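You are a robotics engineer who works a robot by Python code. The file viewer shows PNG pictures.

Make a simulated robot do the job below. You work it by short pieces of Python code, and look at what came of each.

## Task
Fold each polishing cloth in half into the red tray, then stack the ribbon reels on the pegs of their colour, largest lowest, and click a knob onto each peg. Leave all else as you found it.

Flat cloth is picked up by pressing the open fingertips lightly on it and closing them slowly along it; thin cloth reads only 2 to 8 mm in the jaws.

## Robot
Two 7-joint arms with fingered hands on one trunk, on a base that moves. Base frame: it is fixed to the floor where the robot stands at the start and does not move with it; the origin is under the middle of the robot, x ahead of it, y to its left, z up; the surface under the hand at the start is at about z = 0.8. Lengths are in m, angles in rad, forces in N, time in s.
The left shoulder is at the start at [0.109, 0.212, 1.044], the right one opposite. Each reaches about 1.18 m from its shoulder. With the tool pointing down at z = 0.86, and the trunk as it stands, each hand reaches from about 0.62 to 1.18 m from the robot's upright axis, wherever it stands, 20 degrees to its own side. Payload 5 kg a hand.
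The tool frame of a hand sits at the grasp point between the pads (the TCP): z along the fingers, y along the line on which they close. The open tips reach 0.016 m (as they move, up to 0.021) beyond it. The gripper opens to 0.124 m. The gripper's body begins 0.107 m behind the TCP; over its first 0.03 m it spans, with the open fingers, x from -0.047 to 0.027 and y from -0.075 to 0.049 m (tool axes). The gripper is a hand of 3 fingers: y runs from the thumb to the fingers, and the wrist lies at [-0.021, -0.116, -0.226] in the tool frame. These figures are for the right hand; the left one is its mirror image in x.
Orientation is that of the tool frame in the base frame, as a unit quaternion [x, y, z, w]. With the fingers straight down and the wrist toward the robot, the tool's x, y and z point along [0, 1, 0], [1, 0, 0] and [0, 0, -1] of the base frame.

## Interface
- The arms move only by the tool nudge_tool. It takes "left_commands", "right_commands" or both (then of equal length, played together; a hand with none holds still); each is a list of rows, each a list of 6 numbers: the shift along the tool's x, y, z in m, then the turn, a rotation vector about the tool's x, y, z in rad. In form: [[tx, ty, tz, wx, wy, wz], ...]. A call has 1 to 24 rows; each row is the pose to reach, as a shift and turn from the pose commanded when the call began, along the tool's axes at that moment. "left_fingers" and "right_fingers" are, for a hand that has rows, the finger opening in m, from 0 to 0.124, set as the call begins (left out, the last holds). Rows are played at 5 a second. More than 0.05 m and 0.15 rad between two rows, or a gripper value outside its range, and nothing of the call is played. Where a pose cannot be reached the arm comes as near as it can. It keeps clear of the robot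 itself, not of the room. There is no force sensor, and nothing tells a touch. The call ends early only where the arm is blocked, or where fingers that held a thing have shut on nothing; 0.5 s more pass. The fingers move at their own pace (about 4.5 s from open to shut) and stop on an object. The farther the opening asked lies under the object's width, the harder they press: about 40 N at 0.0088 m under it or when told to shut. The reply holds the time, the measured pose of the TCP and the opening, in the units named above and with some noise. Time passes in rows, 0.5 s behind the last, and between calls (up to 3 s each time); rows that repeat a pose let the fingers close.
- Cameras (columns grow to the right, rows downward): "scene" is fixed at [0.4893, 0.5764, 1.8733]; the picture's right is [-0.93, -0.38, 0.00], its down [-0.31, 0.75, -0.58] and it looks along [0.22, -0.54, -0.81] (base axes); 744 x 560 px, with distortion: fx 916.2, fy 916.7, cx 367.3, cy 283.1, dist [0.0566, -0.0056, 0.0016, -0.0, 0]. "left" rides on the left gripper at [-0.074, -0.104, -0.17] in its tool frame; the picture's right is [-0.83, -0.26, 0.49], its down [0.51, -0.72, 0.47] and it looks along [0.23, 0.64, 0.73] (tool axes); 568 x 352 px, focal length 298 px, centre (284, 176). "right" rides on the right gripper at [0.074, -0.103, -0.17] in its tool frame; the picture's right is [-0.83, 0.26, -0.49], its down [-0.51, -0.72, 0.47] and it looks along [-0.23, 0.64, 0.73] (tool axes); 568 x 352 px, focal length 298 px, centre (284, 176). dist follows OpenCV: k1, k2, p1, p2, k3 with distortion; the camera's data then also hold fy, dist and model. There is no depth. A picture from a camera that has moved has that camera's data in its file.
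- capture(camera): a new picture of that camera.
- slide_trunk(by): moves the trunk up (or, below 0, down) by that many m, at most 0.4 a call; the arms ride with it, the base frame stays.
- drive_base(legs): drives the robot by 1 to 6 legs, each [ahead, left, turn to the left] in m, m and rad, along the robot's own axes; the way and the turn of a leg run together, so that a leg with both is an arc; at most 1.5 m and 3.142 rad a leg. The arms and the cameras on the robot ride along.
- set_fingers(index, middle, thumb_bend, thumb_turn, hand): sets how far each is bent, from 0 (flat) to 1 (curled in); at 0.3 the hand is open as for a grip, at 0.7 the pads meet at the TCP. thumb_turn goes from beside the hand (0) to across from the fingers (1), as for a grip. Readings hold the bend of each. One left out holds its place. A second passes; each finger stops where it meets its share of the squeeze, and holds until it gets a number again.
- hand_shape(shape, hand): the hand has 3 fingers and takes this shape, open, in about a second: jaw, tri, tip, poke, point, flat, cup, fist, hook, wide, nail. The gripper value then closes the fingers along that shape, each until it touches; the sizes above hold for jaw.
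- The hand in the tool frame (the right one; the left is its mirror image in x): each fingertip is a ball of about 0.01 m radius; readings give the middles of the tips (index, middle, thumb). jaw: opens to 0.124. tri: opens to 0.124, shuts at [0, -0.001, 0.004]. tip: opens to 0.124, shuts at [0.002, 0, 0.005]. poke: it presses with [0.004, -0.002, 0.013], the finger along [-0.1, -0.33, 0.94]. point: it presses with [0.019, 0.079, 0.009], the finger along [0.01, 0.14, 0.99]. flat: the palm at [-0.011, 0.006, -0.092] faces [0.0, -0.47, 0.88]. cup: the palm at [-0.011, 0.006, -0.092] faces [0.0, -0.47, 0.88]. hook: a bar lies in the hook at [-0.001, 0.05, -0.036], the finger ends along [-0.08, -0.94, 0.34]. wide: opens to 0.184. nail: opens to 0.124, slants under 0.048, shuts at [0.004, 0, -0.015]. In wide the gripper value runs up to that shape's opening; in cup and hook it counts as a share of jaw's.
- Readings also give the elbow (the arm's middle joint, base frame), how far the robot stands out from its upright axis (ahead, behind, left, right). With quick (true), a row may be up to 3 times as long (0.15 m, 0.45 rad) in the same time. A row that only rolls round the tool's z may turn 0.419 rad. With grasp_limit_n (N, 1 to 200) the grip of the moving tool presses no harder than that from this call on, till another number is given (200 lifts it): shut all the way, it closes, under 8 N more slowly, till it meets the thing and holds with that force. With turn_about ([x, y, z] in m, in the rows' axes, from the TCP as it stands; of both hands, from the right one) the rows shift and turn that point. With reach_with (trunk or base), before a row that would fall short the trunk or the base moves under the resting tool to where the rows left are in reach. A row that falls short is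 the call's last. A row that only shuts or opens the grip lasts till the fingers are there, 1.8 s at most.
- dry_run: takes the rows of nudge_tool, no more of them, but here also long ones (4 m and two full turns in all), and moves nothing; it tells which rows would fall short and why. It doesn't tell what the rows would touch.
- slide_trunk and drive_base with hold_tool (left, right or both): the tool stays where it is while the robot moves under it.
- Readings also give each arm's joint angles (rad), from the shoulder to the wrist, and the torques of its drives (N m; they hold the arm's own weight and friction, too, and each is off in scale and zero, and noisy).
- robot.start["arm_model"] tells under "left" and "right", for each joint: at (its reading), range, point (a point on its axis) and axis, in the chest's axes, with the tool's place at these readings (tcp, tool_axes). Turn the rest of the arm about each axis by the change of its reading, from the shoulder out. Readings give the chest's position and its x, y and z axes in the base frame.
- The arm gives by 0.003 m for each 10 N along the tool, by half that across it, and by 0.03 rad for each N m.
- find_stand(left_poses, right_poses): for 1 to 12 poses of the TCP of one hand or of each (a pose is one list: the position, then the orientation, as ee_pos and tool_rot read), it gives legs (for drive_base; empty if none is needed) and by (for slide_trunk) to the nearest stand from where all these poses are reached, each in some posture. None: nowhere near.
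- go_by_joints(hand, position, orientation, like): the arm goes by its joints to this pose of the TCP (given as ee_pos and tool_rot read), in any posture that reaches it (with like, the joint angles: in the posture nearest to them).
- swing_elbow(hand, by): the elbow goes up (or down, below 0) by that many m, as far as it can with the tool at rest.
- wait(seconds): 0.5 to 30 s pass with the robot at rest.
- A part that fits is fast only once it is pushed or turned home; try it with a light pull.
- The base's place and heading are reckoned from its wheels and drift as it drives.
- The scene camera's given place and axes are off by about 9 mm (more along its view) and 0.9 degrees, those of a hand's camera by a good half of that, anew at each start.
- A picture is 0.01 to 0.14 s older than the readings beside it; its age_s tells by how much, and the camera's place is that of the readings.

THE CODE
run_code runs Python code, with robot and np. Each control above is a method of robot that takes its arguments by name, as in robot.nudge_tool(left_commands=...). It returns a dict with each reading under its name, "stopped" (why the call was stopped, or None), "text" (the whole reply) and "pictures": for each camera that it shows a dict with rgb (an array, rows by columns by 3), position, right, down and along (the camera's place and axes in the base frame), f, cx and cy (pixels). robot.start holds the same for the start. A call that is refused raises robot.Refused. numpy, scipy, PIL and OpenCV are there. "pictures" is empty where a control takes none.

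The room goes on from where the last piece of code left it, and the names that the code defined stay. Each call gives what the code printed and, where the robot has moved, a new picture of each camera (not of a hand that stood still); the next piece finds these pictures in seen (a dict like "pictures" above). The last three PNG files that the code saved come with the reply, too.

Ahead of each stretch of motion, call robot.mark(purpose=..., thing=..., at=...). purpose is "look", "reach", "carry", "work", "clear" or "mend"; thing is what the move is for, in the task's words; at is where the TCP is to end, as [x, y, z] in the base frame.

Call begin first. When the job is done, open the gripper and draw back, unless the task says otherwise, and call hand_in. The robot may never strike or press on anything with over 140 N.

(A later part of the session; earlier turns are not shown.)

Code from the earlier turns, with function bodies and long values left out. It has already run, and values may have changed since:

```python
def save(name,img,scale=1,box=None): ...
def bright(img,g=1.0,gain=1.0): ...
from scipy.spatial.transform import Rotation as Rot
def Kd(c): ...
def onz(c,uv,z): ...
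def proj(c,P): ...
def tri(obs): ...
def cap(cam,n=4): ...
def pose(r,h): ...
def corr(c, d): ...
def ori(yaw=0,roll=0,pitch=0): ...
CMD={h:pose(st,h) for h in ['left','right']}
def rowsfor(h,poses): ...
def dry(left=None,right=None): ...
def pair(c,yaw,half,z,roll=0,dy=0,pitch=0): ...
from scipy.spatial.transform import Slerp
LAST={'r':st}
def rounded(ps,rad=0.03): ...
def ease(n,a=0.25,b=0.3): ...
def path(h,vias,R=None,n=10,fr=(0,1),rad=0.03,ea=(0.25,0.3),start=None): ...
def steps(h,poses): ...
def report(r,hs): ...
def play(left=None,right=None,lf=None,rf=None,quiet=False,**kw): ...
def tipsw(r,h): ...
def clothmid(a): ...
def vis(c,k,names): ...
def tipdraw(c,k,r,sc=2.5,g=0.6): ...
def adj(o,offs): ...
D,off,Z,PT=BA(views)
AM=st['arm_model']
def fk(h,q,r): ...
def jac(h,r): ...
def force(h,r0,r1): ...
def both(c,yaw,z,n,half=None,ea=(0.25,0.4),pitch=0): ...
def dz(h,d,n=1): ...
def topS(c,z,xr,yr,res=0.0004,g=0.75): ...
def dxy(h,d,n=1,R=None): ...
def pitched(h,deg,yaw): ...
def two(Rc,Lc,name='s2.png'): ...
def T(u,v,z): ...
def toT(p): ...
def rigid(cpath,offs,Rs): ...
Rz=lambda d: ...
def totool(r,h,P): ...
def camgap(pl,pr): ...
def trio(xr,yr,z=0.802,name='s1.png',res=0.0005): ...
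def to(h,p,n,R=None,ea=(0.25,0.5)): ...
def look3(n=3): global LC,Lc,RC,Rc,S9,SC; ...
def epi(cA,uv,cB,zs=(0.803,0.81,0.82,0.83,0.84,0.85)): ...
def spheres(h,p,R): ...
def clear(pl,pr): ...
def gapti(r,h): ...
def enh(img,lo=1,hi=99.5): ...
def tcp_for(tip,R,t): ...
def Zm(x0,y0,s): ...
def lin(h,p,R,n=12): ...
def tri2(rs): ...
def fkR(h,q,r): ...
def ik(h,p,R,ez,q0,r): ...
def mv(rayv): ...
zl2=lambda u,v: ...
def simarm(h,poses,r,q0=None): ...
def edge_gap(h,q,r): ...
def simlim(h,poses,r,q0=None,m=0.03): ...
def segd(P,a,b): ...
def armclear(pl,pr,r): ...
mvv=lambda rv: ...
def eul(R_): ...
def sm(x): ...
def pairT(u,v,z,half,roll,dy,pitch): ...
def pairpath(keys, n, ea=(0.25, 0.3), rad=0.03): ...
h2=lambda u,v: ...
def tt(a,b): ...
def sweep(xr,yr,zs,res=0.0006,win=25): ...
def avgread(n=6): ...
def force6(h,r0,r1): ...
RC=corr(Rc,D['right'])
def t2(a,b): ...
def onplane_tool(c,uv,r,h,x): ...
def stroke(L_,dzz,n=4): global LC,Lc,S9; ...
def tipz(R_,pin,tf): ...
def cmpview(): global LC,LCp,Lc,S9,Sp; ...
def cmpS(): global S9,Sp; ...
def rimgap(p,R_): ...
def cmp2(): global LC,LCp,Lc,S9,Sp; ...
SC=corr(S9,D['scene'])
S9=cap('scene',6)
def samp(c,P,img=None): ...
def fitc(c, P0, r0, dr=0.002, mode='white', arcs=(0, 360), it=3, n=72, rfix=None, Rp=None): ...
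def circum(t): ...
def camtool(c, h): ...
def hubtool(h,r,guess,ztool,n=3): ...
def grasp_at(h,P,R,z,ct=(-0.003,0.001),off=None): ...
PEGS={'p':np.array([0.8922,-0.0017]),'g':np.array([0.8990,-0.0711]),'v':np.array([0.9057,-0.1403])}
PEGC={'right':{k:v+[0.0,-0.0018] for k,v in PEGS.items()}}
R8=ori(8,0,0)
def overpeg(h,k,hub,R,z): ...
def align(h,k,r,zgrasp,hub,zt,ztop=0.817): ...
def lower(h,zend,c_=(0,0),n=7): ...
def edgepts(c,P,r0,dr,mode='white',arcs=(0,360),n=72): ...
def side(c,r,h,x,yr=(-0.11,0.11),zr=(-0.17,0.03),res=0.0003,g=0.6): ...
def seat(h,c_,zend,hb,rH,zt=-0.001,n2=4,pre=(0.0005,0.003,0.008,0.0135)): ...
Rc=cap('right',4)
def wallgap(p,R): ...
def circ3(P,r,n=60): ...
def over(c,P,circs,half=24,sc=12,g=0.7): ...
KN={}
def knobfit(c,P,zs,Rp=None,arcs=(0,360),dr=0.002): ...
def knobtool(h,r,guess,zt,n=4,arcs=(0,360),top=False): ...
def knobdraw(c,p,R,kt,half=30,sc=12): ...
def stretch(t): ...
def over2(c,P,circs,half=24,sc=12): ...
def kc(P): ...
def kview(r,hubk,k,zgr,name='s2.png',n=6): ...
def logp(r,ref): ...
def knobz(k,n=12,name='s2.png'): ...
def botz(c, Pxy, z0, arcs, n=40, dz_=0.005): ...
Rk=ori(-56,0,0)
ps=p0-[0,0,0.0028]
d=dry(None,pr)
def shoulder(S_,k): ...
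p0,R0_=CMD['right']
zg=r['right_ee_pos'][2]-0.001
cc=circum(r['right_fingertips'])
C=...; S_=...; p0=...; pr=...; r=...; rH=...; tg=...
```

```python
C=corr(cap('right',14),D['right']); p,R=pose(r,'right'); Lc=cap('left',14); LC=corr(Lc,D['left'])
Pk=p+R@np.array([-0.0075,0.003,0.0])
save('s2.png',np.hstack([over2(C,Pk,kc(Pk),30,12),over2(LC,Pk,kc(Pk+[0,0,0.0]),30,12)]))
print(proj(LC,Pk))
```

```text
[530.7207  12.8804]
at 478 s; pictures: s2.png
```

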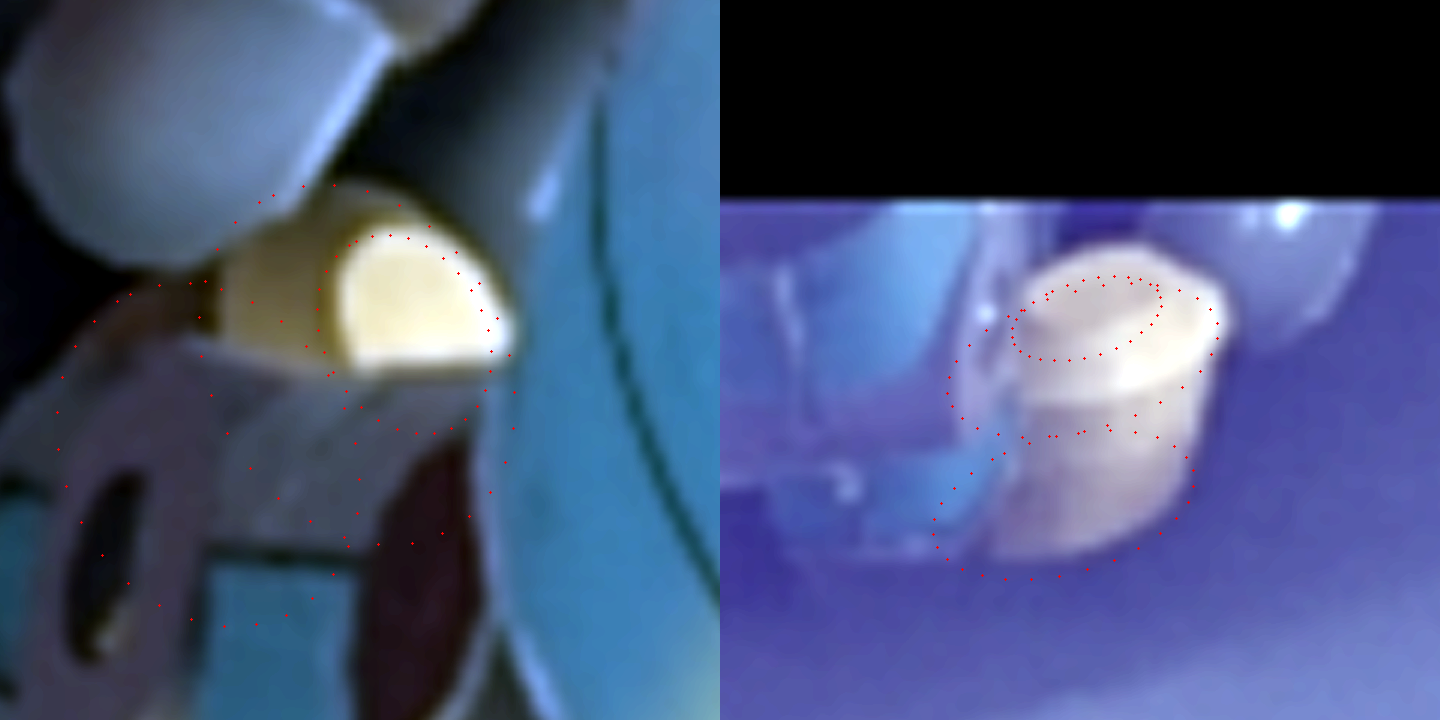

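```python
hub=np.array([-0.0083,0.0038]); PEGC['right']['p']=PEGS['p']+[0.0004,-0.002]
tg=overpeg('right','p',hub,R8,0.896); p0=CMD['right'][0]
pr=path('right',[[p0[0],p0[1],0.909],[tg[0]-0.009,tg[1]+0.016,0.906],tg],R8,n=14,fr=(0.12,1.0),rad=0.035,ea=(0.25,0.35))
print(steps('right',pr)); print(np.array([np.r_[q[0],q[0]+q[1]@[0.012,0.028,-0.017]] for q in pr]).round(3))
if steps('right',pr)[1]<0.15:
    robot.mark(purpose='carry',thing='knob',at=[float(tg[0]),float(tg[1]),0.885])
    r=play(None,pr); rH=r; print(circum(r['right_fingertips']))
    C,S_=kview(r,hub,'p',zg,n=14); HG=(C,S_,r)
```

```text
(np.float64(0.01850927295745366), 0.12615012283343605)
[[0.837 0.097 0.82  0.863 0.08  0.837]
 [0.837 0.097 0.829 0.863 0.08  0.846]
 [0.837 0.097 0.843 0.863 0.081 0.86 ]
 [0.837 0.097 0.861 0.865 0.084 0.878]
 [0.837 0.097 0.879 0.866 0.088 0.896]
 [0.84  0.092 0.896 0.87  0.086 0.913]
 [0.847 0.078 0.906 0.878 0.077 0.923]
 [0.856 0.062 0.908 0.886 0.065 0.925]
 [0.865 0.046 0.907 0.895 0.052 0.924]
 [0.873 0.031 0.906 0.902 0.041 0.923]
 [0.879 0.019 0.903 0.907 0.032 0.92 ]
 [0.884 0.011 0.9   0.911 0.025 0.917]
 [0.886 0.006 0.897 0.913 0.021 0.914]
 [0.888 0.004 0.896 0.914 0.02  0.913]]
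STOPPED: t: 478.4
left_ee_pos: [0.5998, 0.4207, 0.9793]
left_tool_rot: [0.674, 0.738, 0.0, 0.001]
left_gripper_width: 0.1237
left_shape: jaw
left_bend: [0.3, 0.3, 0.3, 0.97]
left_fingertips: [[-0.009, 0.0712, 0.0038], [0.0161, 0.0724, 0.0054], [0.0008, -0.0737, 0.002]]
left_joint angles: [2.512, 1.548, -1.435, 2.25, 1.372, -1.429, 0.794]
left_joint torques: [16.02, -7.05, 17.89, -2.57, -0.77, 0.96, -0.08]
left_elbow: [0.152, 0.6889, 1.0609]
right_ee_pos: [0.8382, 0.0979, 0.8359]
right_tool_rot: [0.954, 0.299, 0.002, 0.0]
right_gripper_width: 0.0079
right_shape: jaw
right_bend: [0.67, 0.67, 0.67, 1.0]
right_fingertips: [[0.0082, 0.0139, 0.0044], [-0.0148, 0.0141, 0.0049], [-0.0004, -0.0155, 0.0042]]
right_joint angles: [2.407, 0.099, -1.768, 1.382, -1.894, 1.815, -0.953]
right_joint torques: [47.35, 3.86, 17.26, -3.86, -0.96, 0.69, 0.3]
right_elbow: [0.583, -0.224, 1.1169]
right joints allow a turn about the tool's z of: [4.363, -1.92]
trunk travel left (down, up): [-0.232, 0.331]
robot x, y, heading: [0.001, 0.0007, -0.001]
stands out: [0.89, 0.3, 0.77, 0.3]
chest position: [0.0925, 0.0, 1.0561]
chest axes: [[0.7851, 0.0, -0.6194], [0.0, 1.0, 0.0], [0.6194, 0.0, 0.7851]]
stopped in row 3 (right hand): the held thing left the tool; the commanded pose is now the measured one
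t 478.4 stopped stopped in row 3 (right hand): the held thing left the tool; the commanded pose is now the measured one
right pos [0.8382 0.0979 0.8359] err mm [-49.5  93.9 -60.1] rot err [ 0.003 -0.003 -1.103] w 0.0079
   tips [[0.0082, 0.0139, 0.0044], [-0.0148, 0.0141, 0.0049], [-0.0004, -0.0155, 0.0042]] bend [0.67, 0.67, 0.67, 1.0] tq [47.35, 3.86, 17.26, -3.86, -0.96, 0.69, 0.3]
(array([-0.0034,  0.0013]), np.float64(0.017105263362143464))
at 478 s; pictures: scene, right, s2.png
```

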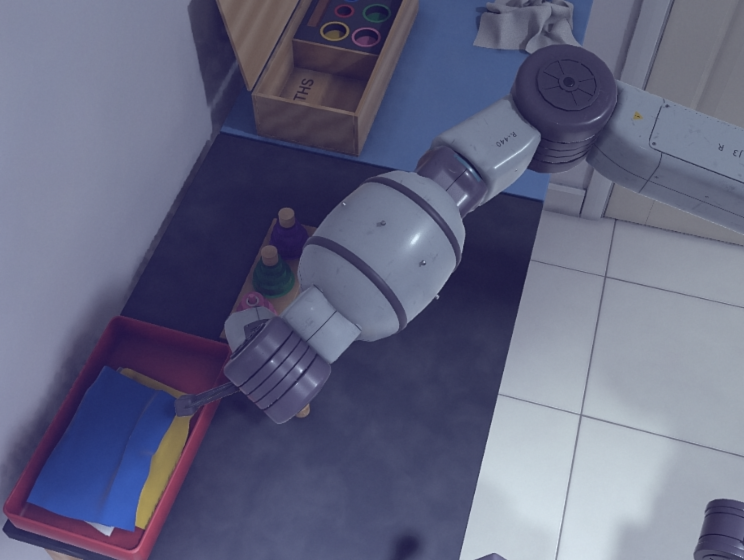

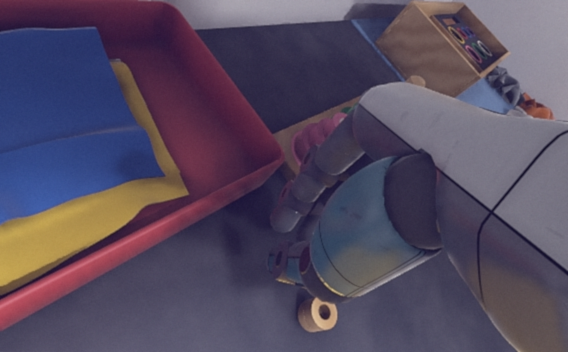

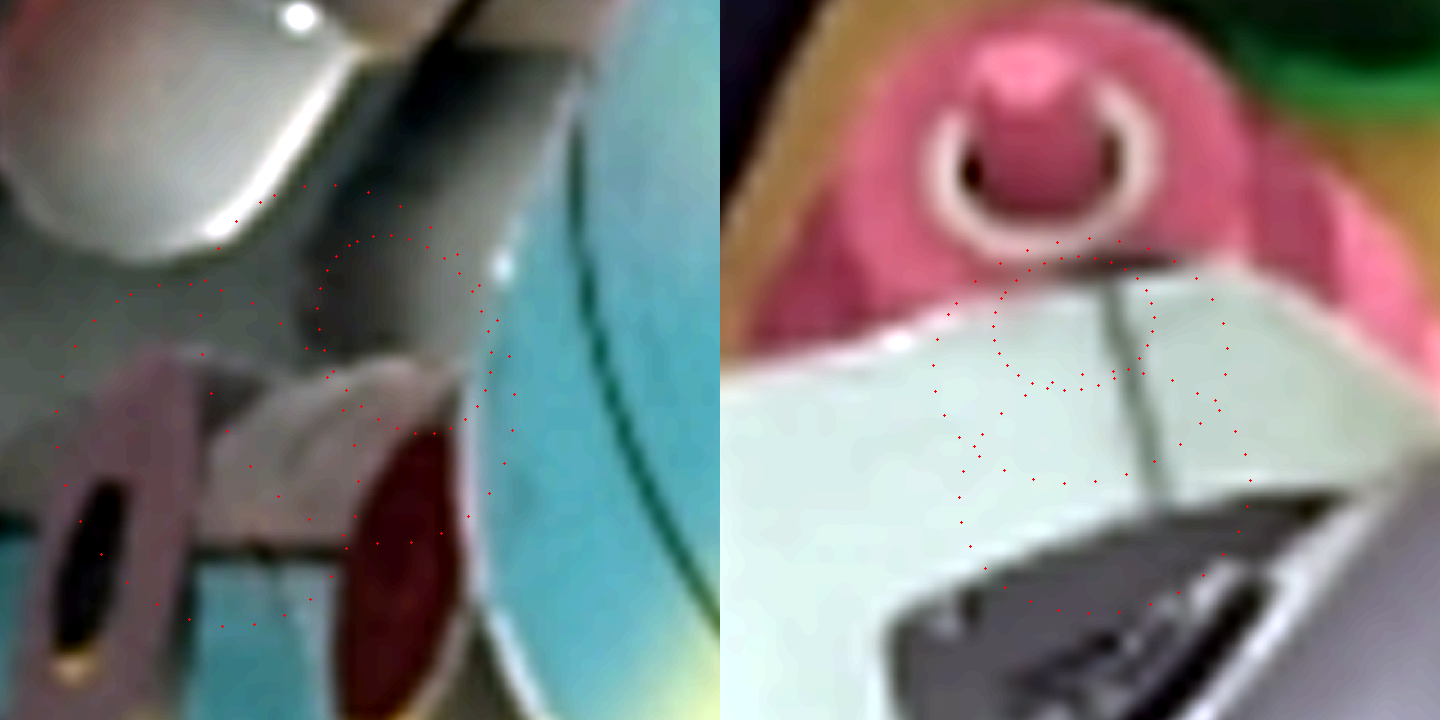

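```python
CMD['right']=pose(r,'right'); rM=r
look3(12); save('s2.png',bright(Rc['rgb'],0.7),10,(275,270,365,350))
P=onz(RC,(321,313),0.822); print(P,proj(LC,P),proj(SC,P))
u,v=proj(LC,P).astype(int); save('s1.png',bright(Lc['rgb'],0.6),8,(max(0,u-50),max(0,v-40),min(568,u+50),v+50))
u,v=proj(SC,P).astype(int); save('s3.png',bright(S9['rgb'],0.7),10,(u-30,v-30,u+30,v+30))
```

```text
[0.7843 0.098  0.822 ] [554.3949  30.6123] [296.8204 405.1683]
at 478 s; pictures: s2.png, s1.png, s3.png
```

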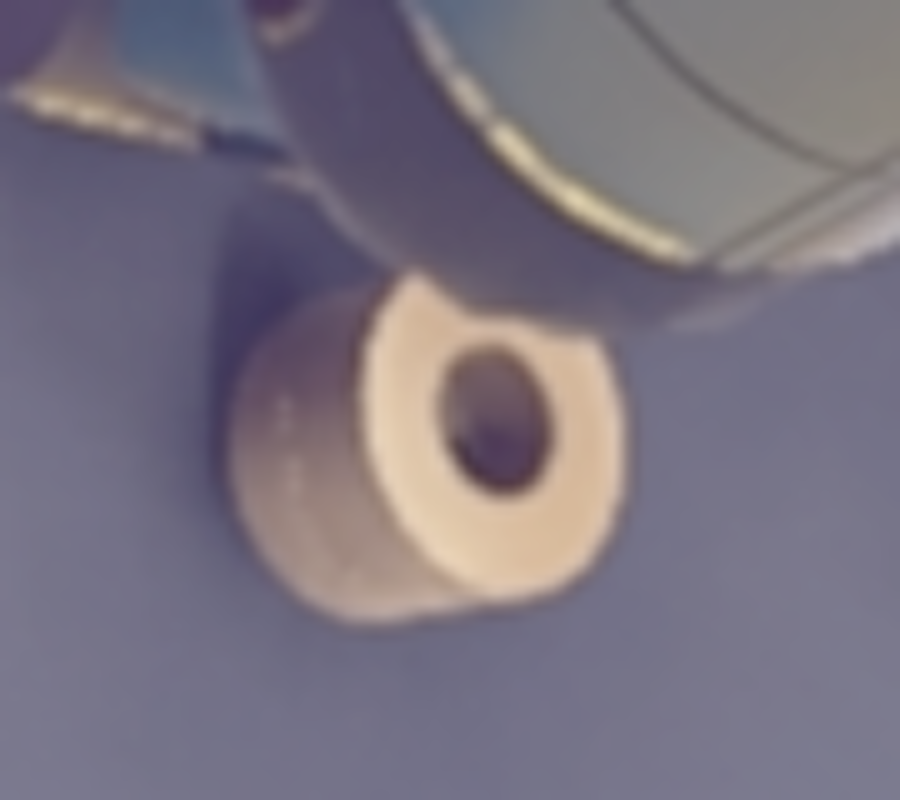

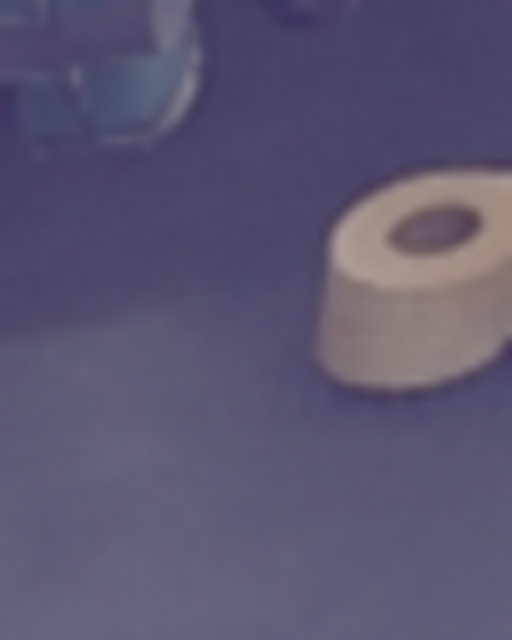

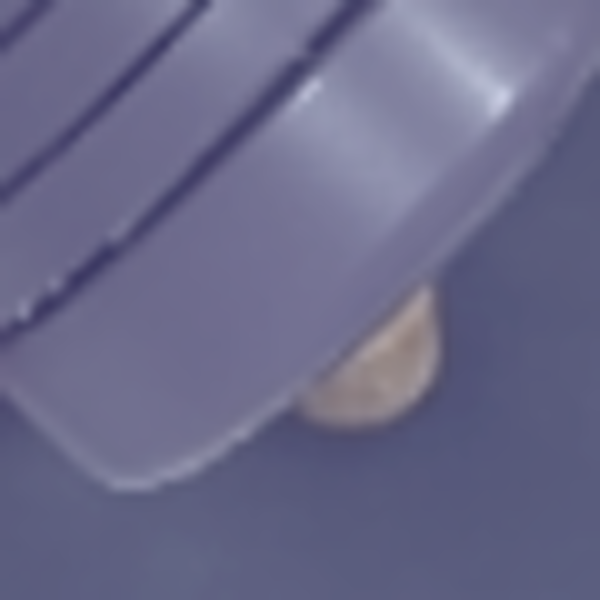

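```python
P=onz(RC,(324.5,311.5),0.822)
a=fitc(RC,P,0.0052,0.0015,'hole'); b=fitc(RC,P,0.011,0.002,'any',arcs=(60,270)); print(a,b)
KU=a[0].copy()
uv=(554.39-50+433/8-0.06,0+229/8-0.44); print(tri([(RC,proj(RC,KU)),(LC,(504+433/8-0.44,229/8-0.44))]))
save('s1.png',np.hstack([over2(RC,KU-[0,0,0.008],[(KU,0.011),(KU,0.0052),(KU-[0,0,0.018],0.011),(KU-[0,0,0.023],0.006)],30,12)]))
print(np.array(AM['right']['range']).round(2).tolist(), np.array(AM['left']['range']).round(2).tolist())
print(rM['text'][:100])
```

```text
(array([0.7835, 0.0951, 0.822 ]), np.float64(0.00500693840963648), np.float64(0.06853739951936293), np.int64(72)) (array([0.7834, 0.0951, 0.822 ]), np.float64(0.011131278636146437), np.float64(0.09989887174446585), np.int64(71))
(array([0.7838, 0.0955, 0.8234]), [np.float64(0.00041666611315316734), np.float64(0.0004166661131532836)])
[[-1.15, 2.97], [-0.4, 2.57], [-2.57, 2.57], [0.03, 2.51], [-2.86, 2.86], [-2.01, 2.01], [-3.0, 3.0]] [[-1.15, 2.97], [-0.4, 2.57], [-2.57, 2.57], [0.03, 2.51], [-2.86, 2.86], [-2.01, 2.01], [-3.0, 3.0]]
t: 478.4
left_ee_pos: [0.5998, 0.4207, 0.9793]
left_tool_rot: [0.674, 0.738, 0.0, 0.001]
left_grippe
at 478 s; pictures: s1.png
```

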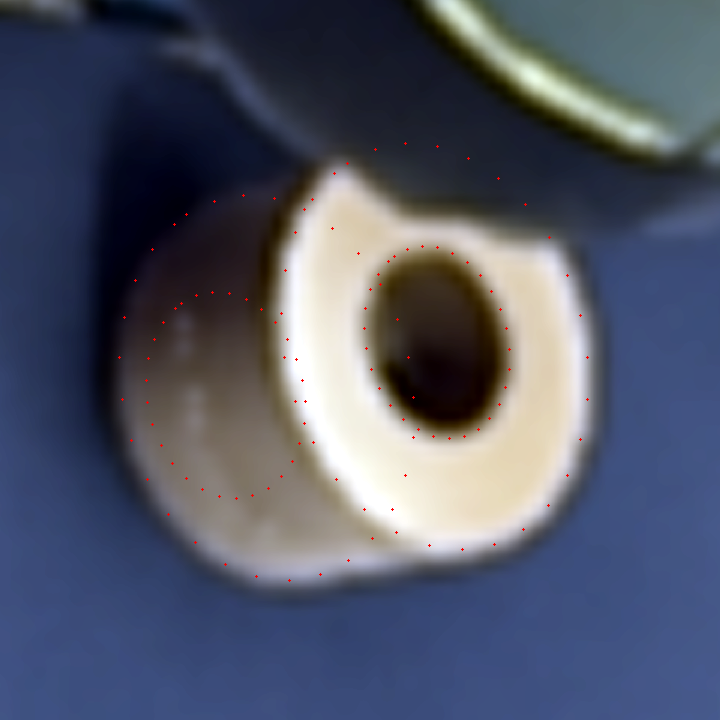

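```python
lim=np.array(AM['right']['range'])
HS=[((0.0765,-0.11,-0.177),0.02),((0.045,-0.108,-0.178),0.01),((-0.021,-0.116,-0.226),0.06),((-0.01,-0.075,-0.165),0.04),((-0.008,-0.03,-0.135),0.037),((-0.02,0.025,-0.108),0.025),((0.008,0.025,-0.105),0.022),((0.003,-0.05,-0.09),0.028),((0.012,0.048,-0.044),0.012),((-0.02,0.03,-0.03),0.014),((0,-0.04,-0.03),0.012)]
def envgap(p,R):
    best=(9,'')
    for i,(c,rad) in enumerate(HS):
        P=p+R@np.array(c); ds=[(P[2]-0.799-rad,'table')]
        for k in 'pgv':
            for z0,z1,rr in [(0.8,0.832,0.027),(0.8,0.848,0.021),(0.8,0.864,0.015),(0.8,0.89,0.011)]:
                ds.append((np.hypot(max(0,np.linalg.norm(P[:2]-PEGS[k])-rr),max(0,P[2]-z1))-rad,k))
        ds.append((np.linalg.norm([max(0,0.895-0.098*P[1]-P[0]),max(0,0.06-P[1]),max(0,P[2]-0.846)])-rad,'tray'))
        ds.append((np.linalg.norm([max(0,0.852-0.1*P[1]-P[0]),max(0,P[1]-0.04),max(0,P[2]-0.818)])-rad,'board'))
        m=min(ds)
        if m[0]<best[0] and not (m[1]=='table' and i>=8): best=(round(float(m[0]),3),m[1],i)
    return best
def forearm_low(q,r):
    ps=fk('right',q,r)[1]; a,b=ps[3],ps[5]; return round(float(min((a+(b-a)*s)[2] for s in np.linspace(0.3,0.8,6))-0.085-0.8),3)
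for spot in [(0.7835,0.095),(0.74,0.0),(0.74,-0.1)]:
    for yaw in [-20,0,15,30]:
        out=[]
        for roll in [-42,42]:
            R_=ori(yaw,roll,0); pp=np.r_[spot,0.815]
            ps=path('right',[pp+[0,0,0.06],pp],R_,n=12); qs=simlim('right',ps,rM); q=qs[-1]
            e=np.linalg.norm(fk('right',q,rM)[0]-pp); er=Rot.from_matrix(R_.T@fkR('right',q,rM)).magnitude(); mg=np.minimum(q-lim[:,0],lim[:,1]-q)
            out.append('roll %d: e %.3f/%.2f margin %.2f(j%d) env %s fa %.3f edge %.3f elbow %s'%(roll,e,er,mg.min(),mg.argmin()+1,envgap(pp,R_),forearm_low(q,rM),edge_gap('right',q,rM),fk('right',q,rM)[1][3].round(2)))
        print(spot,yaw,*out,sep='\n    ')
```

```text
(0.7835, 0.095)
    -20
    roll -42: e 0.000/0.00 margin 0.08(j6) env (0.04, 'tray', 6) fa 0.139 edge 0.224 elbow [ 0.57 -0.13  1.13]
    roll 42: e 0.000/0.00 margin 0.29(j5) env (0.037, 'board', 8) fa 0.096 edge 0.181 elbow [ 0.52 -0.45  1.03]
(0.7835, 0.095)
    0
    roll -42: e 0.000/0.00 margin 0.27(j6) env (0.053, 'table', 7) fa 0.144 edge 0.229 elbow [ 0.57 -0.17  1.16]
    roll 42: e 0.000/0.00 margin 0.52(j5) env (0.041, 'board', 8) fa 0.093 edge 0.178 elbow [ 0.5  -0.48  1.02]
(0.7835, 0.095)
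    15
    roll -42: e 0.000/0.00 margin 0.41(j1) env (0.053, 'table', 7) fa 0.148 edge 0.233 elbow [ 0.57 -0.2   1.18]
    roll 42: e 0.000/0.00 margin 0.69(j4) env (0.028, 'p', 5) fa 0.093 edge 0.178 elbow [ 0.5  -0.48  1.01]
(0.7835, 0.095)
    30
    roll -42: e 0.000/0.00 margin 0.37(j1) env (0.053, 'table', 7) fa 0.151 edge 0.236 elbow [ 0.56 -0.24  1.2 ]
    roll 42: e 0.000/0.00 margin 0.48(j7) env (0.019, 'p', 5) fa 0.080 edge 0.165 elbow [ 0.51 -0.47  0.96]
(0.74, 0.0)
    -20
    roll -42: e 0.000/0.00 margin 0.05(j6) env (0.053, 'table', 7) fa 0.143 edge 0.228 elbow [ 0.58 -0.24  1.15]
    roll 42: e 0.000/0.00 margin 0.27(j5) env (0.057, 'table', 7) fa 0.096 edge 0.182 elbow [ 0.46 -0.54  1.03]
(0.74, 0.0)
    0
    roll -42: e 0.000/0.00 margin 0.24(j6) env (0.053, 'table', 7) fa 0.148 edge 0.233 elbow [ 0.57 -0.27  1.18]
    roll 42: e 0.000/0.00 margin 0.42(j4) env (0.057, 'table', 7) fa 0.094 edge 0.179 elbow [ 0.43 -0.56  1.02]
(0.74, 0.0)
    15
    roll -42: e 0.000/0.00 margin 0.37(j1) env (0.053, 'table', 7) fa 0.151 edge 0.236 elbow [ 0.56 -0.29  1.19]
    roll 42: e 0.000/0.00 margin 0.54(j4) env (0.057, 'table', 7) fa 0.094 edge 0.179 elbow [ 0.44 -0.56  1.02]
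(0.74, 0.0)
    30
    roll -42: e 0.000/0.00 margin 0.33(j1) env (0.053, 'table', 7) fa 0.154 edge 0.239 elbow [ 0.54 -0.33  1.21]
    roll 42: e 0.000/0.00 margin 0.39(j7) env (0.056, 'g', 5) fa 0.085 edge 0.170 elbow [ 0.44 -0.55  0.98]
(0.74, -0.1)
    -20
    roll -42: e 0.000/0.00 margin 0.09(j6) env (0.053, 'table', 7) fa 0.145 edge 0.230 elbow [ 0.56 -0.33  1.16]
    roll 42: e 0.000/0.00 margin 0.29(j4) env (0.057, 'table', 7) fa 0.096 edge 0.187 elbow [ 0.38 -0.61  1.03]
(0.74, -0.1)
    0
    roll -42: e 0.000/0.00 margin 0.28(j6) env (0.053, 'table', 7) fa 0.149 edge 0.234 elbow [ 0.54 -0.36  1.18]
    roll 42: e 0.000/0.00 margin 0.42(j4) env (0.057, 'table', 7) fa 0.096 edge 0.182 elbow [ 0.36 -0.62  1.03]
(0.74, -0.1)
    15
    roll -42: e 0.000/0.00 margin 0.34(j1) env (0.053, 'table', 7) fa 0.152 edge 0.237 elbow [ 0.53 -0.39  1.2 ]
    roll 42: e 0.000/0.00 margin 0.56(j4) env (0.057, 'table', 7) fa 0.093 edge 0.178 elbow [ 0.37 -0.61  1.02]
(0.74, -0.1)
    30
    roll -42: e 0.000/0.00 margin 0.30(j1) env (0.053, 'table', 7) fa 0.153 edge 0.238 elbow [ 0.51 -0.43  1.2 ]
    roll 42: e 0.000/0.00 margin 0.15(j7) env (0.057, 'table', 7) fa 0.086 edge 0.171 elbow [ 0.39 -0.59  0.98]
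at 478 s; pictures: none, as the robot has not moved
```

```python
RA=ori(3,-43,0); RB=ori(3,43,0)
hv=np.array([0.7825,0.095,0.852])-RA@np.array([0.002,0,0.005]); p0=CMD['right'][0]
pr=path('right',[[0.82,0.098,0.885],hv+[0.005,0,0.02],hv],RA,n=12,fr=(0.05,0.97),rad=0.025,ea=(0.2,0.25))
print(steps('right',pr),min(envgap(*q) for q in pr[1:]),clear([CMD['left']]*12,pr)); d=dry(None,pr); print(d)
qs=simlim('right',pr,rM); B=fk('right',qs[-1],rM)[1]; print([round(float(segd(c,B[3],B[5])-rad-0.085),3) for c,rad in spheres('left',*CMD['left'])])
if d.startswith('every row') and steps('right',pr)[1]<0.15:
    robot.mark(purpose='mend',thing='knob',at=[0.7835,0.095,0.816])
    r=play(None,pr,rf=0.03)
    r=robot.hand_shape(shape='tip',hand='right'); LAST['r']=r; report(r,['right']); print(r['right_elbow'])
    look3(6); save('s2.png',tipdraw(Rc,'right',r,2.5,0.7))
    a=fitc(RC,KU,0.005,0.002,'hole'); print(a)
```

```text
(np.float64(0.010185699950315692), 0.14212340247057206) (0.034, 'tray', 8) (np.float64(0.1115), 11, 7, 2)
every row is in reach
right fingertips at the last pose, as now bent (base frame): [[0.796, 0.1, 0.847], [0.797, 0.083, 0.863], [0.768, 0.093, 0.854]]
[0.125, 0.152, 0.175, 0.136, 0.107, 0.089, 0.106, 0.085, 0.1, 0.113]
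t 481.2 stopped None
right pos [0.7826 0.0965 0.8565] err mm [ 0.2 -0.4 -0.5] rot err [-0.001 -0.001 -0.005] w 0.0287
   tips [[0.0081, 0.0237, 0.0048], [-0.015, 0.0246, 0.005], [-0.0004, -0.0255, 0.0032]] bend [0.6, 0.6, 0.6, 1.0] tq [44.27, 7.92, 15.41, -6.49, -1.27, 0.9, 0.37]
t 482.1 stopped None
right pos [0.7825 0.0967 0.8568] err mm [ 0.1 -0.2 -0.2] rot err [-0.001 -0.001 -0.005] w 0.1122
   tips [[-0.0008, 0.0707, 0.0035], [-0.0135, -0.005, -0.0523], [-0.0002, -0.0717, 0.0029]] bend [0.31, 0.91, 0.33, 0.97] tq [43.68, 8.77, 15.92, -6.96, -1.22, 0.82, 0.34]
[0.566, -0.1768, 1.185]
(array([0.782 , 0.0987, 0.822 ]), np.float64(0.004885652110530752), np.float64(0.09357038527088493), np.int64(72))
at 482 s; pictures: scene, right, s2.png
```

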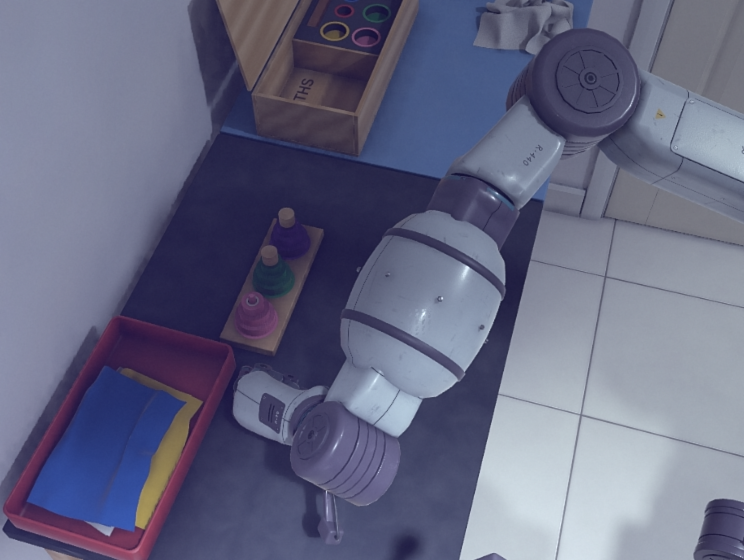

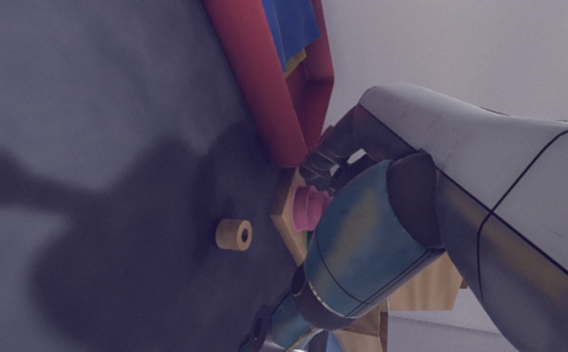

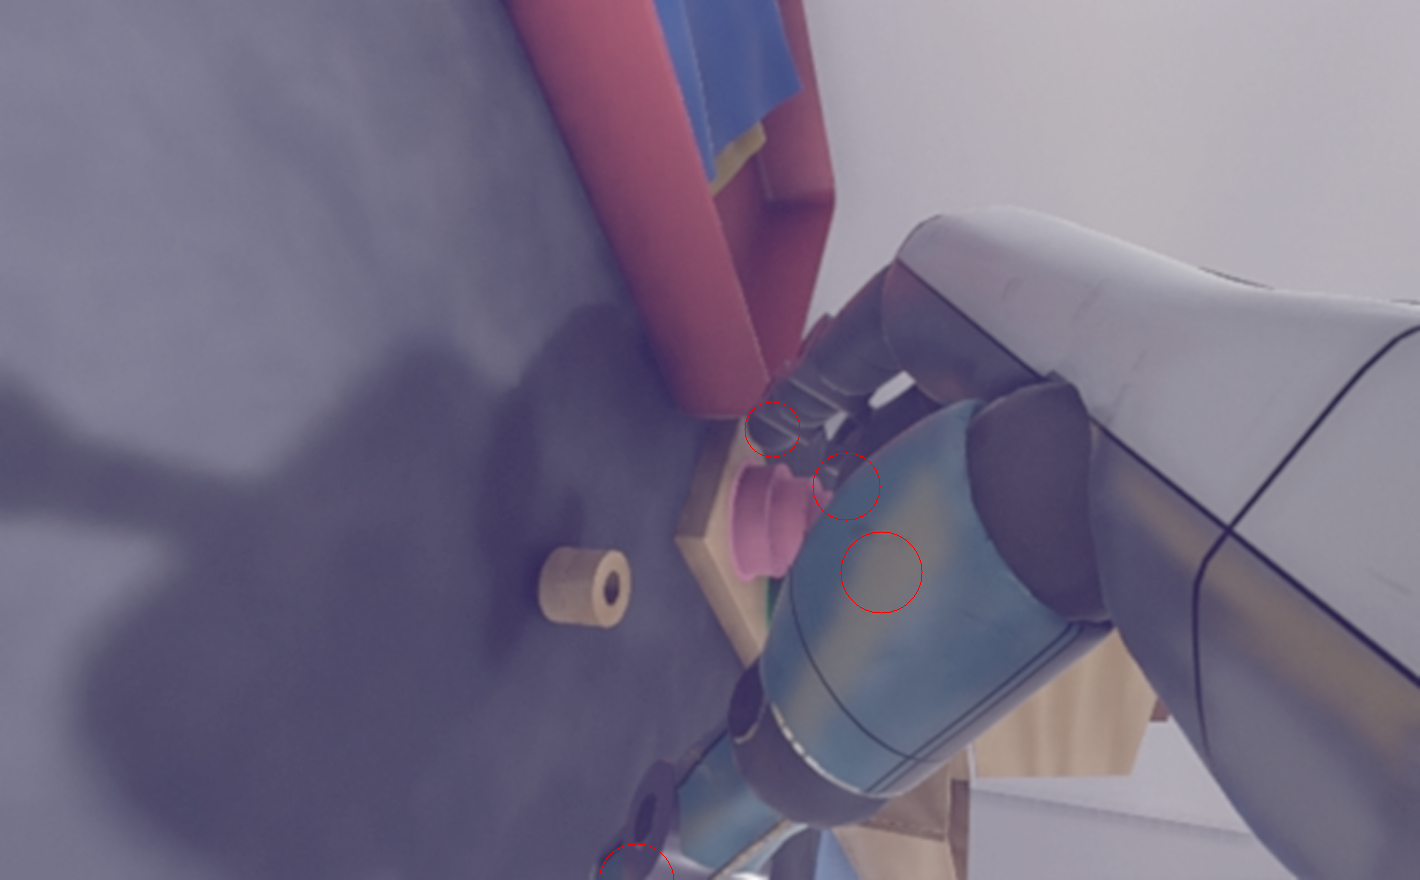

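```python
V0=(RC,a[0].copy()); rH=r
TP=np.array([0.0012,0,0.004]); tg=np.array([0.7832,0.0965,0.8135])-RA@TP
r=play(None,to('right',tg,9,ea=(0.4,0.4)),rf=0.04); print(force('right',rH,r).round(1),r['right_elbow'])
look3(6); save('s2.png',tipdraw(Rc,'right',r,2.5,0.7)); p,R=pose(r,'right')
a=fitc(RC,V0[1],0.005,0.002,'hole'); print(a)
save('s1.png',over2(RC,np.array([0.7832,0.0965,0.812]),[(np.array([0.7832,0.0965,0.821]),0.011),(np.array([0.7832,0.0965,0.821]),0.005),(np.array([0.7832,0.0965,0.803]),0.011),(np.array([0.7832,0.0965,0.798]),0.006)],40,10))
print(tipsw(r,'right').round(4))
```

```text
t 484.4 stopped None
right pos [0.7834 0.0985 0.817 ] err mm [ 0.3  0.2 -0.2] rot err [-0.001 -0.001 -0.005] w 0.0413
   tips [[0.001, 0.0293, 0.0053], [-0.0129, -0.0049, -0.0566], [-0.0004, -0.0313, 0.0032]] bend [0.56, 0.93, 0.56, 1.0] tq [44.68, 8.36, 16.16, -5.96, -1.26, 0.82, 0.39]
[ 0.9 -0.6 -1.2] [0.572, -0.1699, 1.162]
(array([0.7816, 0.0989, 0.822 ]), np.float64(0.005014439020649753), np.float64(0.10456681152196416), np.int64(72))
[[0.8128 0.097  0.8125]
 [0.7771 0.1275 0.8671]
 [0.7523 0.0945 0.8149]]
at 484 s; pictures: scene, right, s2.png, s1.png
```

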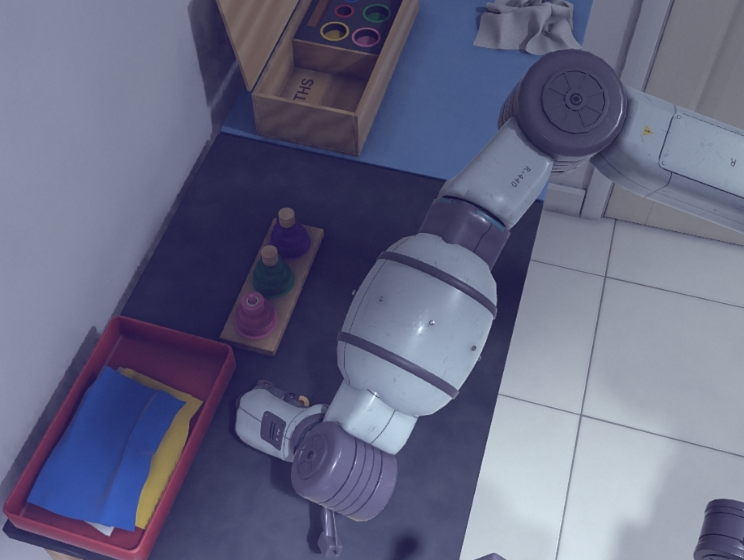

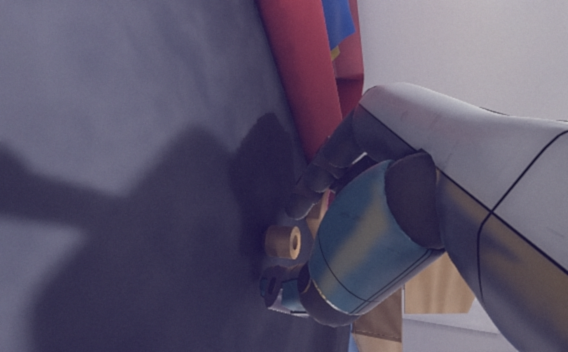

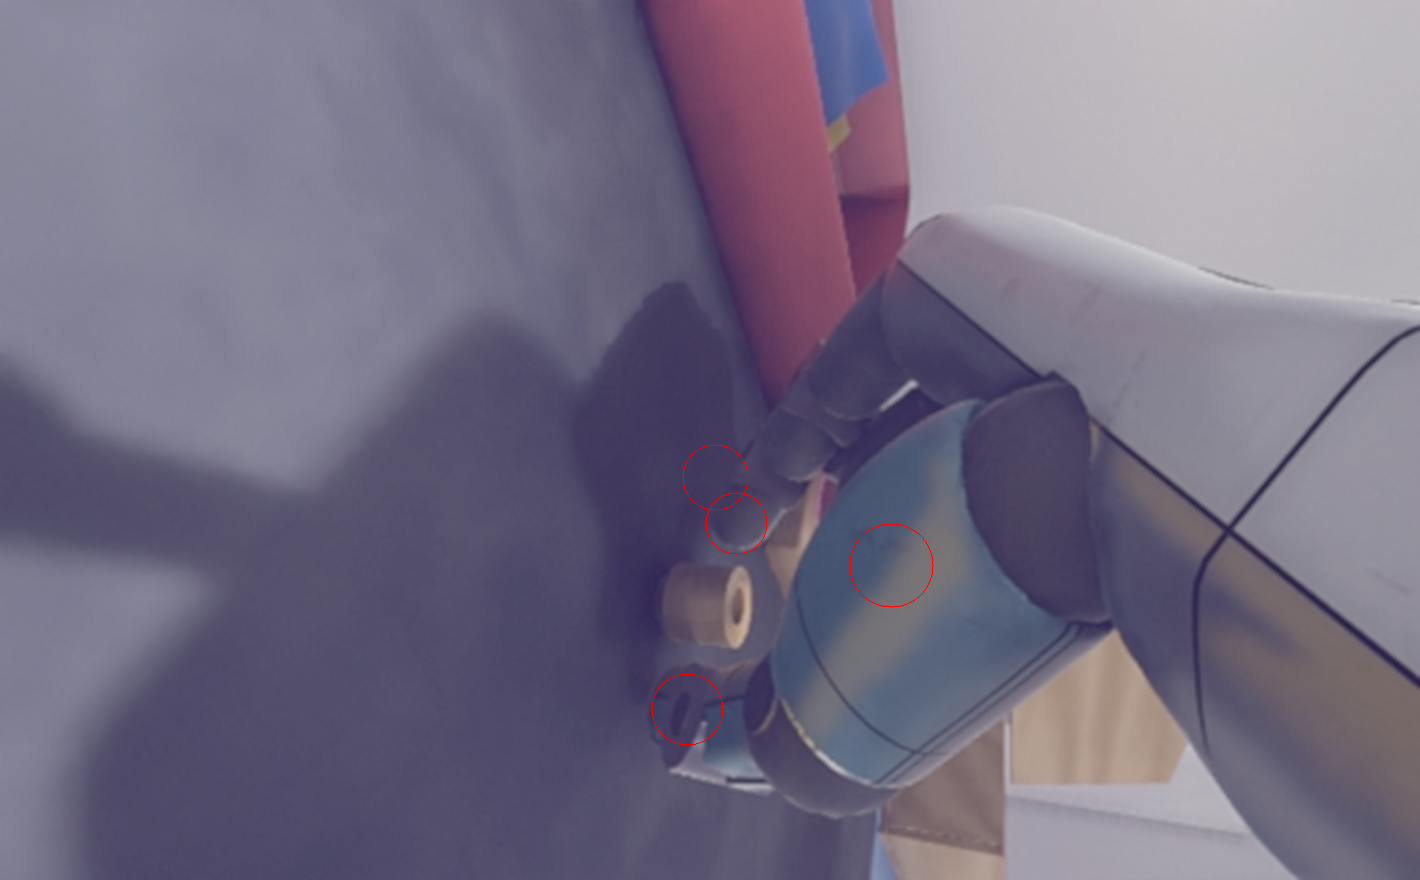

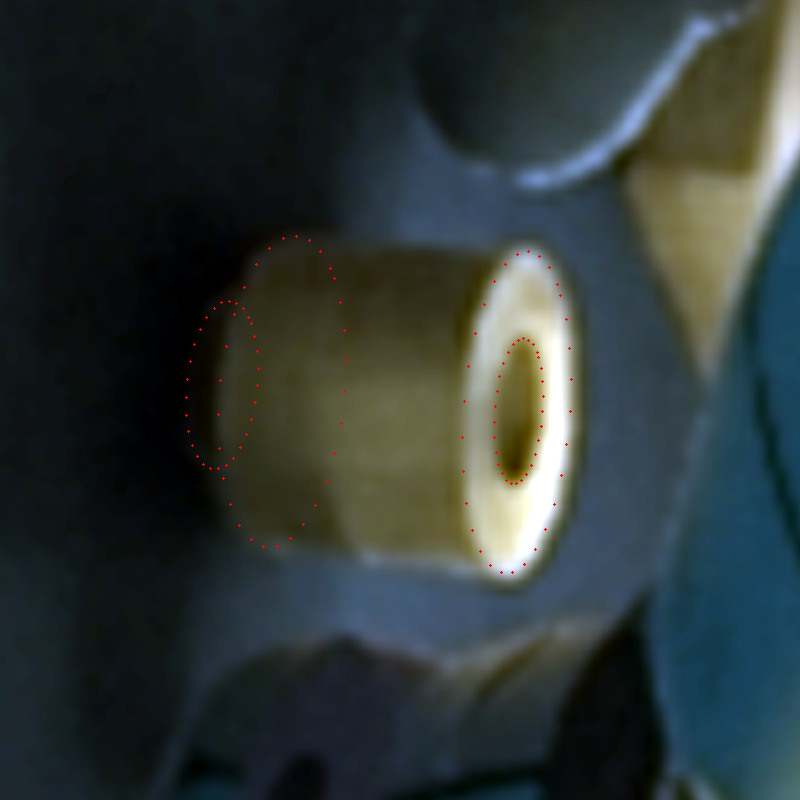

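```python
p0,R0_=CMD['right']; p1=p0+[-0.0008,0.002,0]
r=play(None,[(p1,R0_)]*3,rf=0.014,grasp_limit_n=9); print(force('right',rH,r).round(1)); print(tipsw(r,'right').round(4))
look3(8); K=np.array([0.7818,0.0988,0.822]); a=fitc(RC,K,0.005,0.002,'hole'); print(a)
save('s1.png',over2(RC,K-[0,0,0.01],[(K,0.011),(K,0.005),(K-[0,0,0.018],0.011),(K-[0,0,0.023],0.006)],40,10))
save('s2.png',bright(Lc['rgb'],0.6),8,(480,0,568,90))
```

```text
t 485.5 stopped None
right pos [0.7828 0.1005 0.8172] err mm [ 0.5  0.2 -0. ] rot err [-0.001 -0.001 -0.005] w 0.0188
   tips [[0.0014, 0.0191, 0.0049], [-0.0131, -0.0042, -0.0569], [0.0001, -0.0201, 0.0035]] bend [0.63, 0.93, 0.64, 1.0] tq [44.26, 7.3, 15.7, -6.41, -1.09, 0.85, 0.32]
[ 1.4 -0.8 -0.8]
[[0.802  0.0991 0.8127]
 [0.7772 0.1296 0.8677]
 [0.7628 0.0972 0.8146]]
(array([0.7825, 0.0981, 0.822 ]), np.float64(0.00485424890326777), np.float64(0.11094490824489983), np.int64(72))
at 485 s; pictures: scene, right, s1.png, s2.png
```

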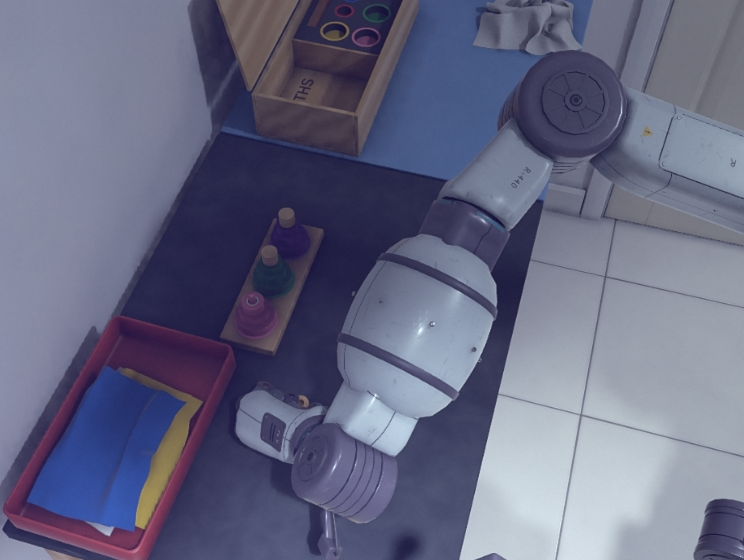

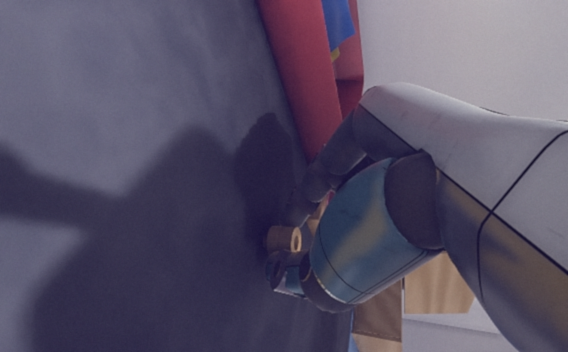

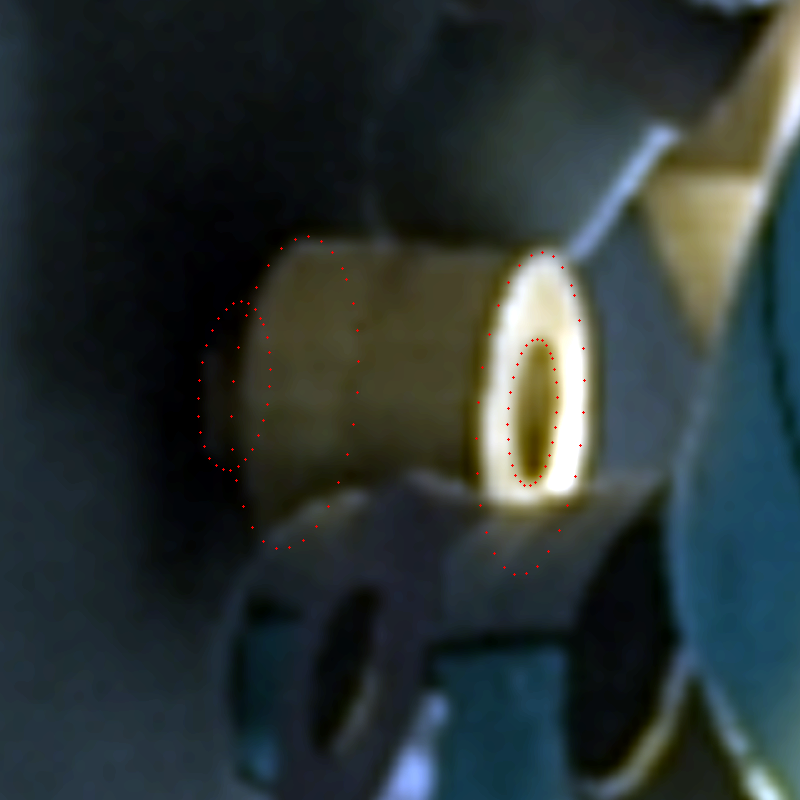

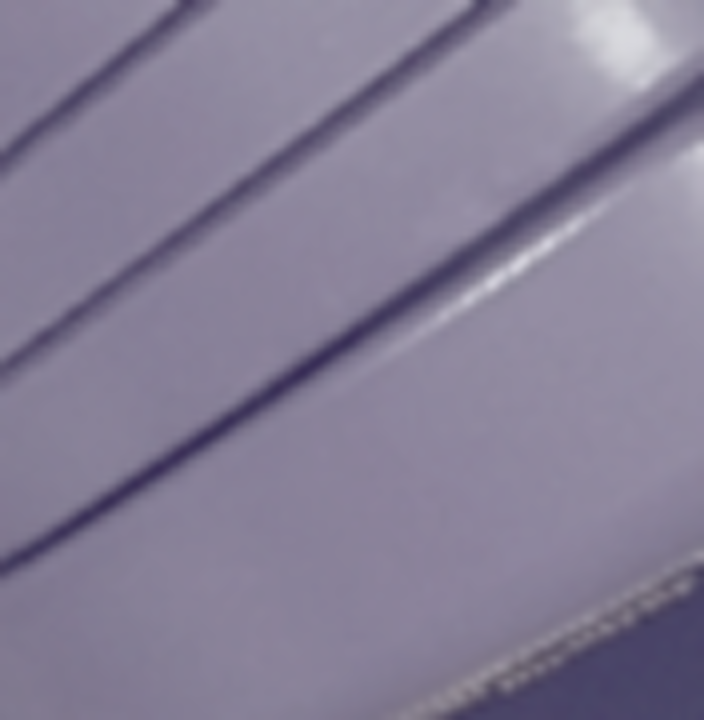

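```python
TP=np.array([0.0008,-0.0005,0.0042]); p0,R0_=CMD['right']; c0=p0+R0_@TP; print(c0)
def swing(c0,c1,Ra,Rb,n,lift,f=(0.06,0.94)):
    sl=Slerp([0,1],Rot.from_matrix([Ra,Rb])); u=ease(n,0.2,0.22); out=[]
    for i,k in enumerate(u):
        t=(i+1)/n; R_=sl(np.clip((k-f[0]*0.3)/(1-f[0]*0.6),0,1)).as_matrix(); c=c0+(c1-c0)*k+[0,0,lift*min(1,np.sin(np.pi*t)*1.8)]
        out.append((c-R_@TP,R_))
    return out
RB=ori(3,44,0); c1=np.r_[c0[:2]+[-0.004,0],0.8112]
pr=swing(c0,c1,RA,RB,14,0.011)
print(steps('right',pr),min(envgap(*q) for q in pr)); d=dry(None,pr); print(d); print([round(float((q[0]+q[1]@TP)[2]),4) for q in pr])
if d.startswith('every row') and steps('right',pr)[1]<0.15:
    robot.mark(purpose='mend',thing='knob',at=list(map(float,pr[-1][0])))
    r=play(None,pr); print(r['right_elbow'],edge_gap('right',np.array(r['right_joint angles']),r),tipsw(r,'right').round(4))
    look3(8); save('s2.png',tipdraw(Rc,'right',r,2.5,0.7)); u,v=proj(SC,c1).astype(int); save('s1.png',bright(S9['rgb'],0.6),10,(u-40,v-40,u+40,v+40))
```

```text
[0.7819 0.098  0.8136]
(np.float64(0.00455595690025856), 0.13920081137618667) (0.041, 'board', 8)
every row is in reach
right fingertips at the last pose, as now bent (base frame): [[0.797, 0.1, 0.811], [0.777, 0.045, 0.845], [0.759, 0.096, 0.81]]
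[0.818, 0.822, 0.8243, 0.824, 0.8238, 0.8236, 0.8234, 0.8232, 0.823, 0.8228, 0.8225, 0.82, 0.8157, 0.8112]
t 488.6 stopped None
right pos [0.7789 0.0943 0.8132] err mm [ 0.3 -0.3 -0.5] rot err [ 0.     0.004 -0.001] w 0.0172
   tips [[0.0027, 0.017, 0.005], [-0.013, -0.003, -0.0703], [0.0009, -0.0192, 0.0026]] bend [0.65, 1.0, 0.65, 1.0] tq [40.96, 3.36, 21.85, 4.3, -0.73, -1.53, 0.29]
[0.4961, -0.4889, 0.9868] 0.166 [[0.7956 0.1006 0.8114]
 [0.7791 0.036  0.8547]
 [0.7596 0.0958 0.812 ]]
at 489 s; pictures: scene, right, s2.png, s1.png
```

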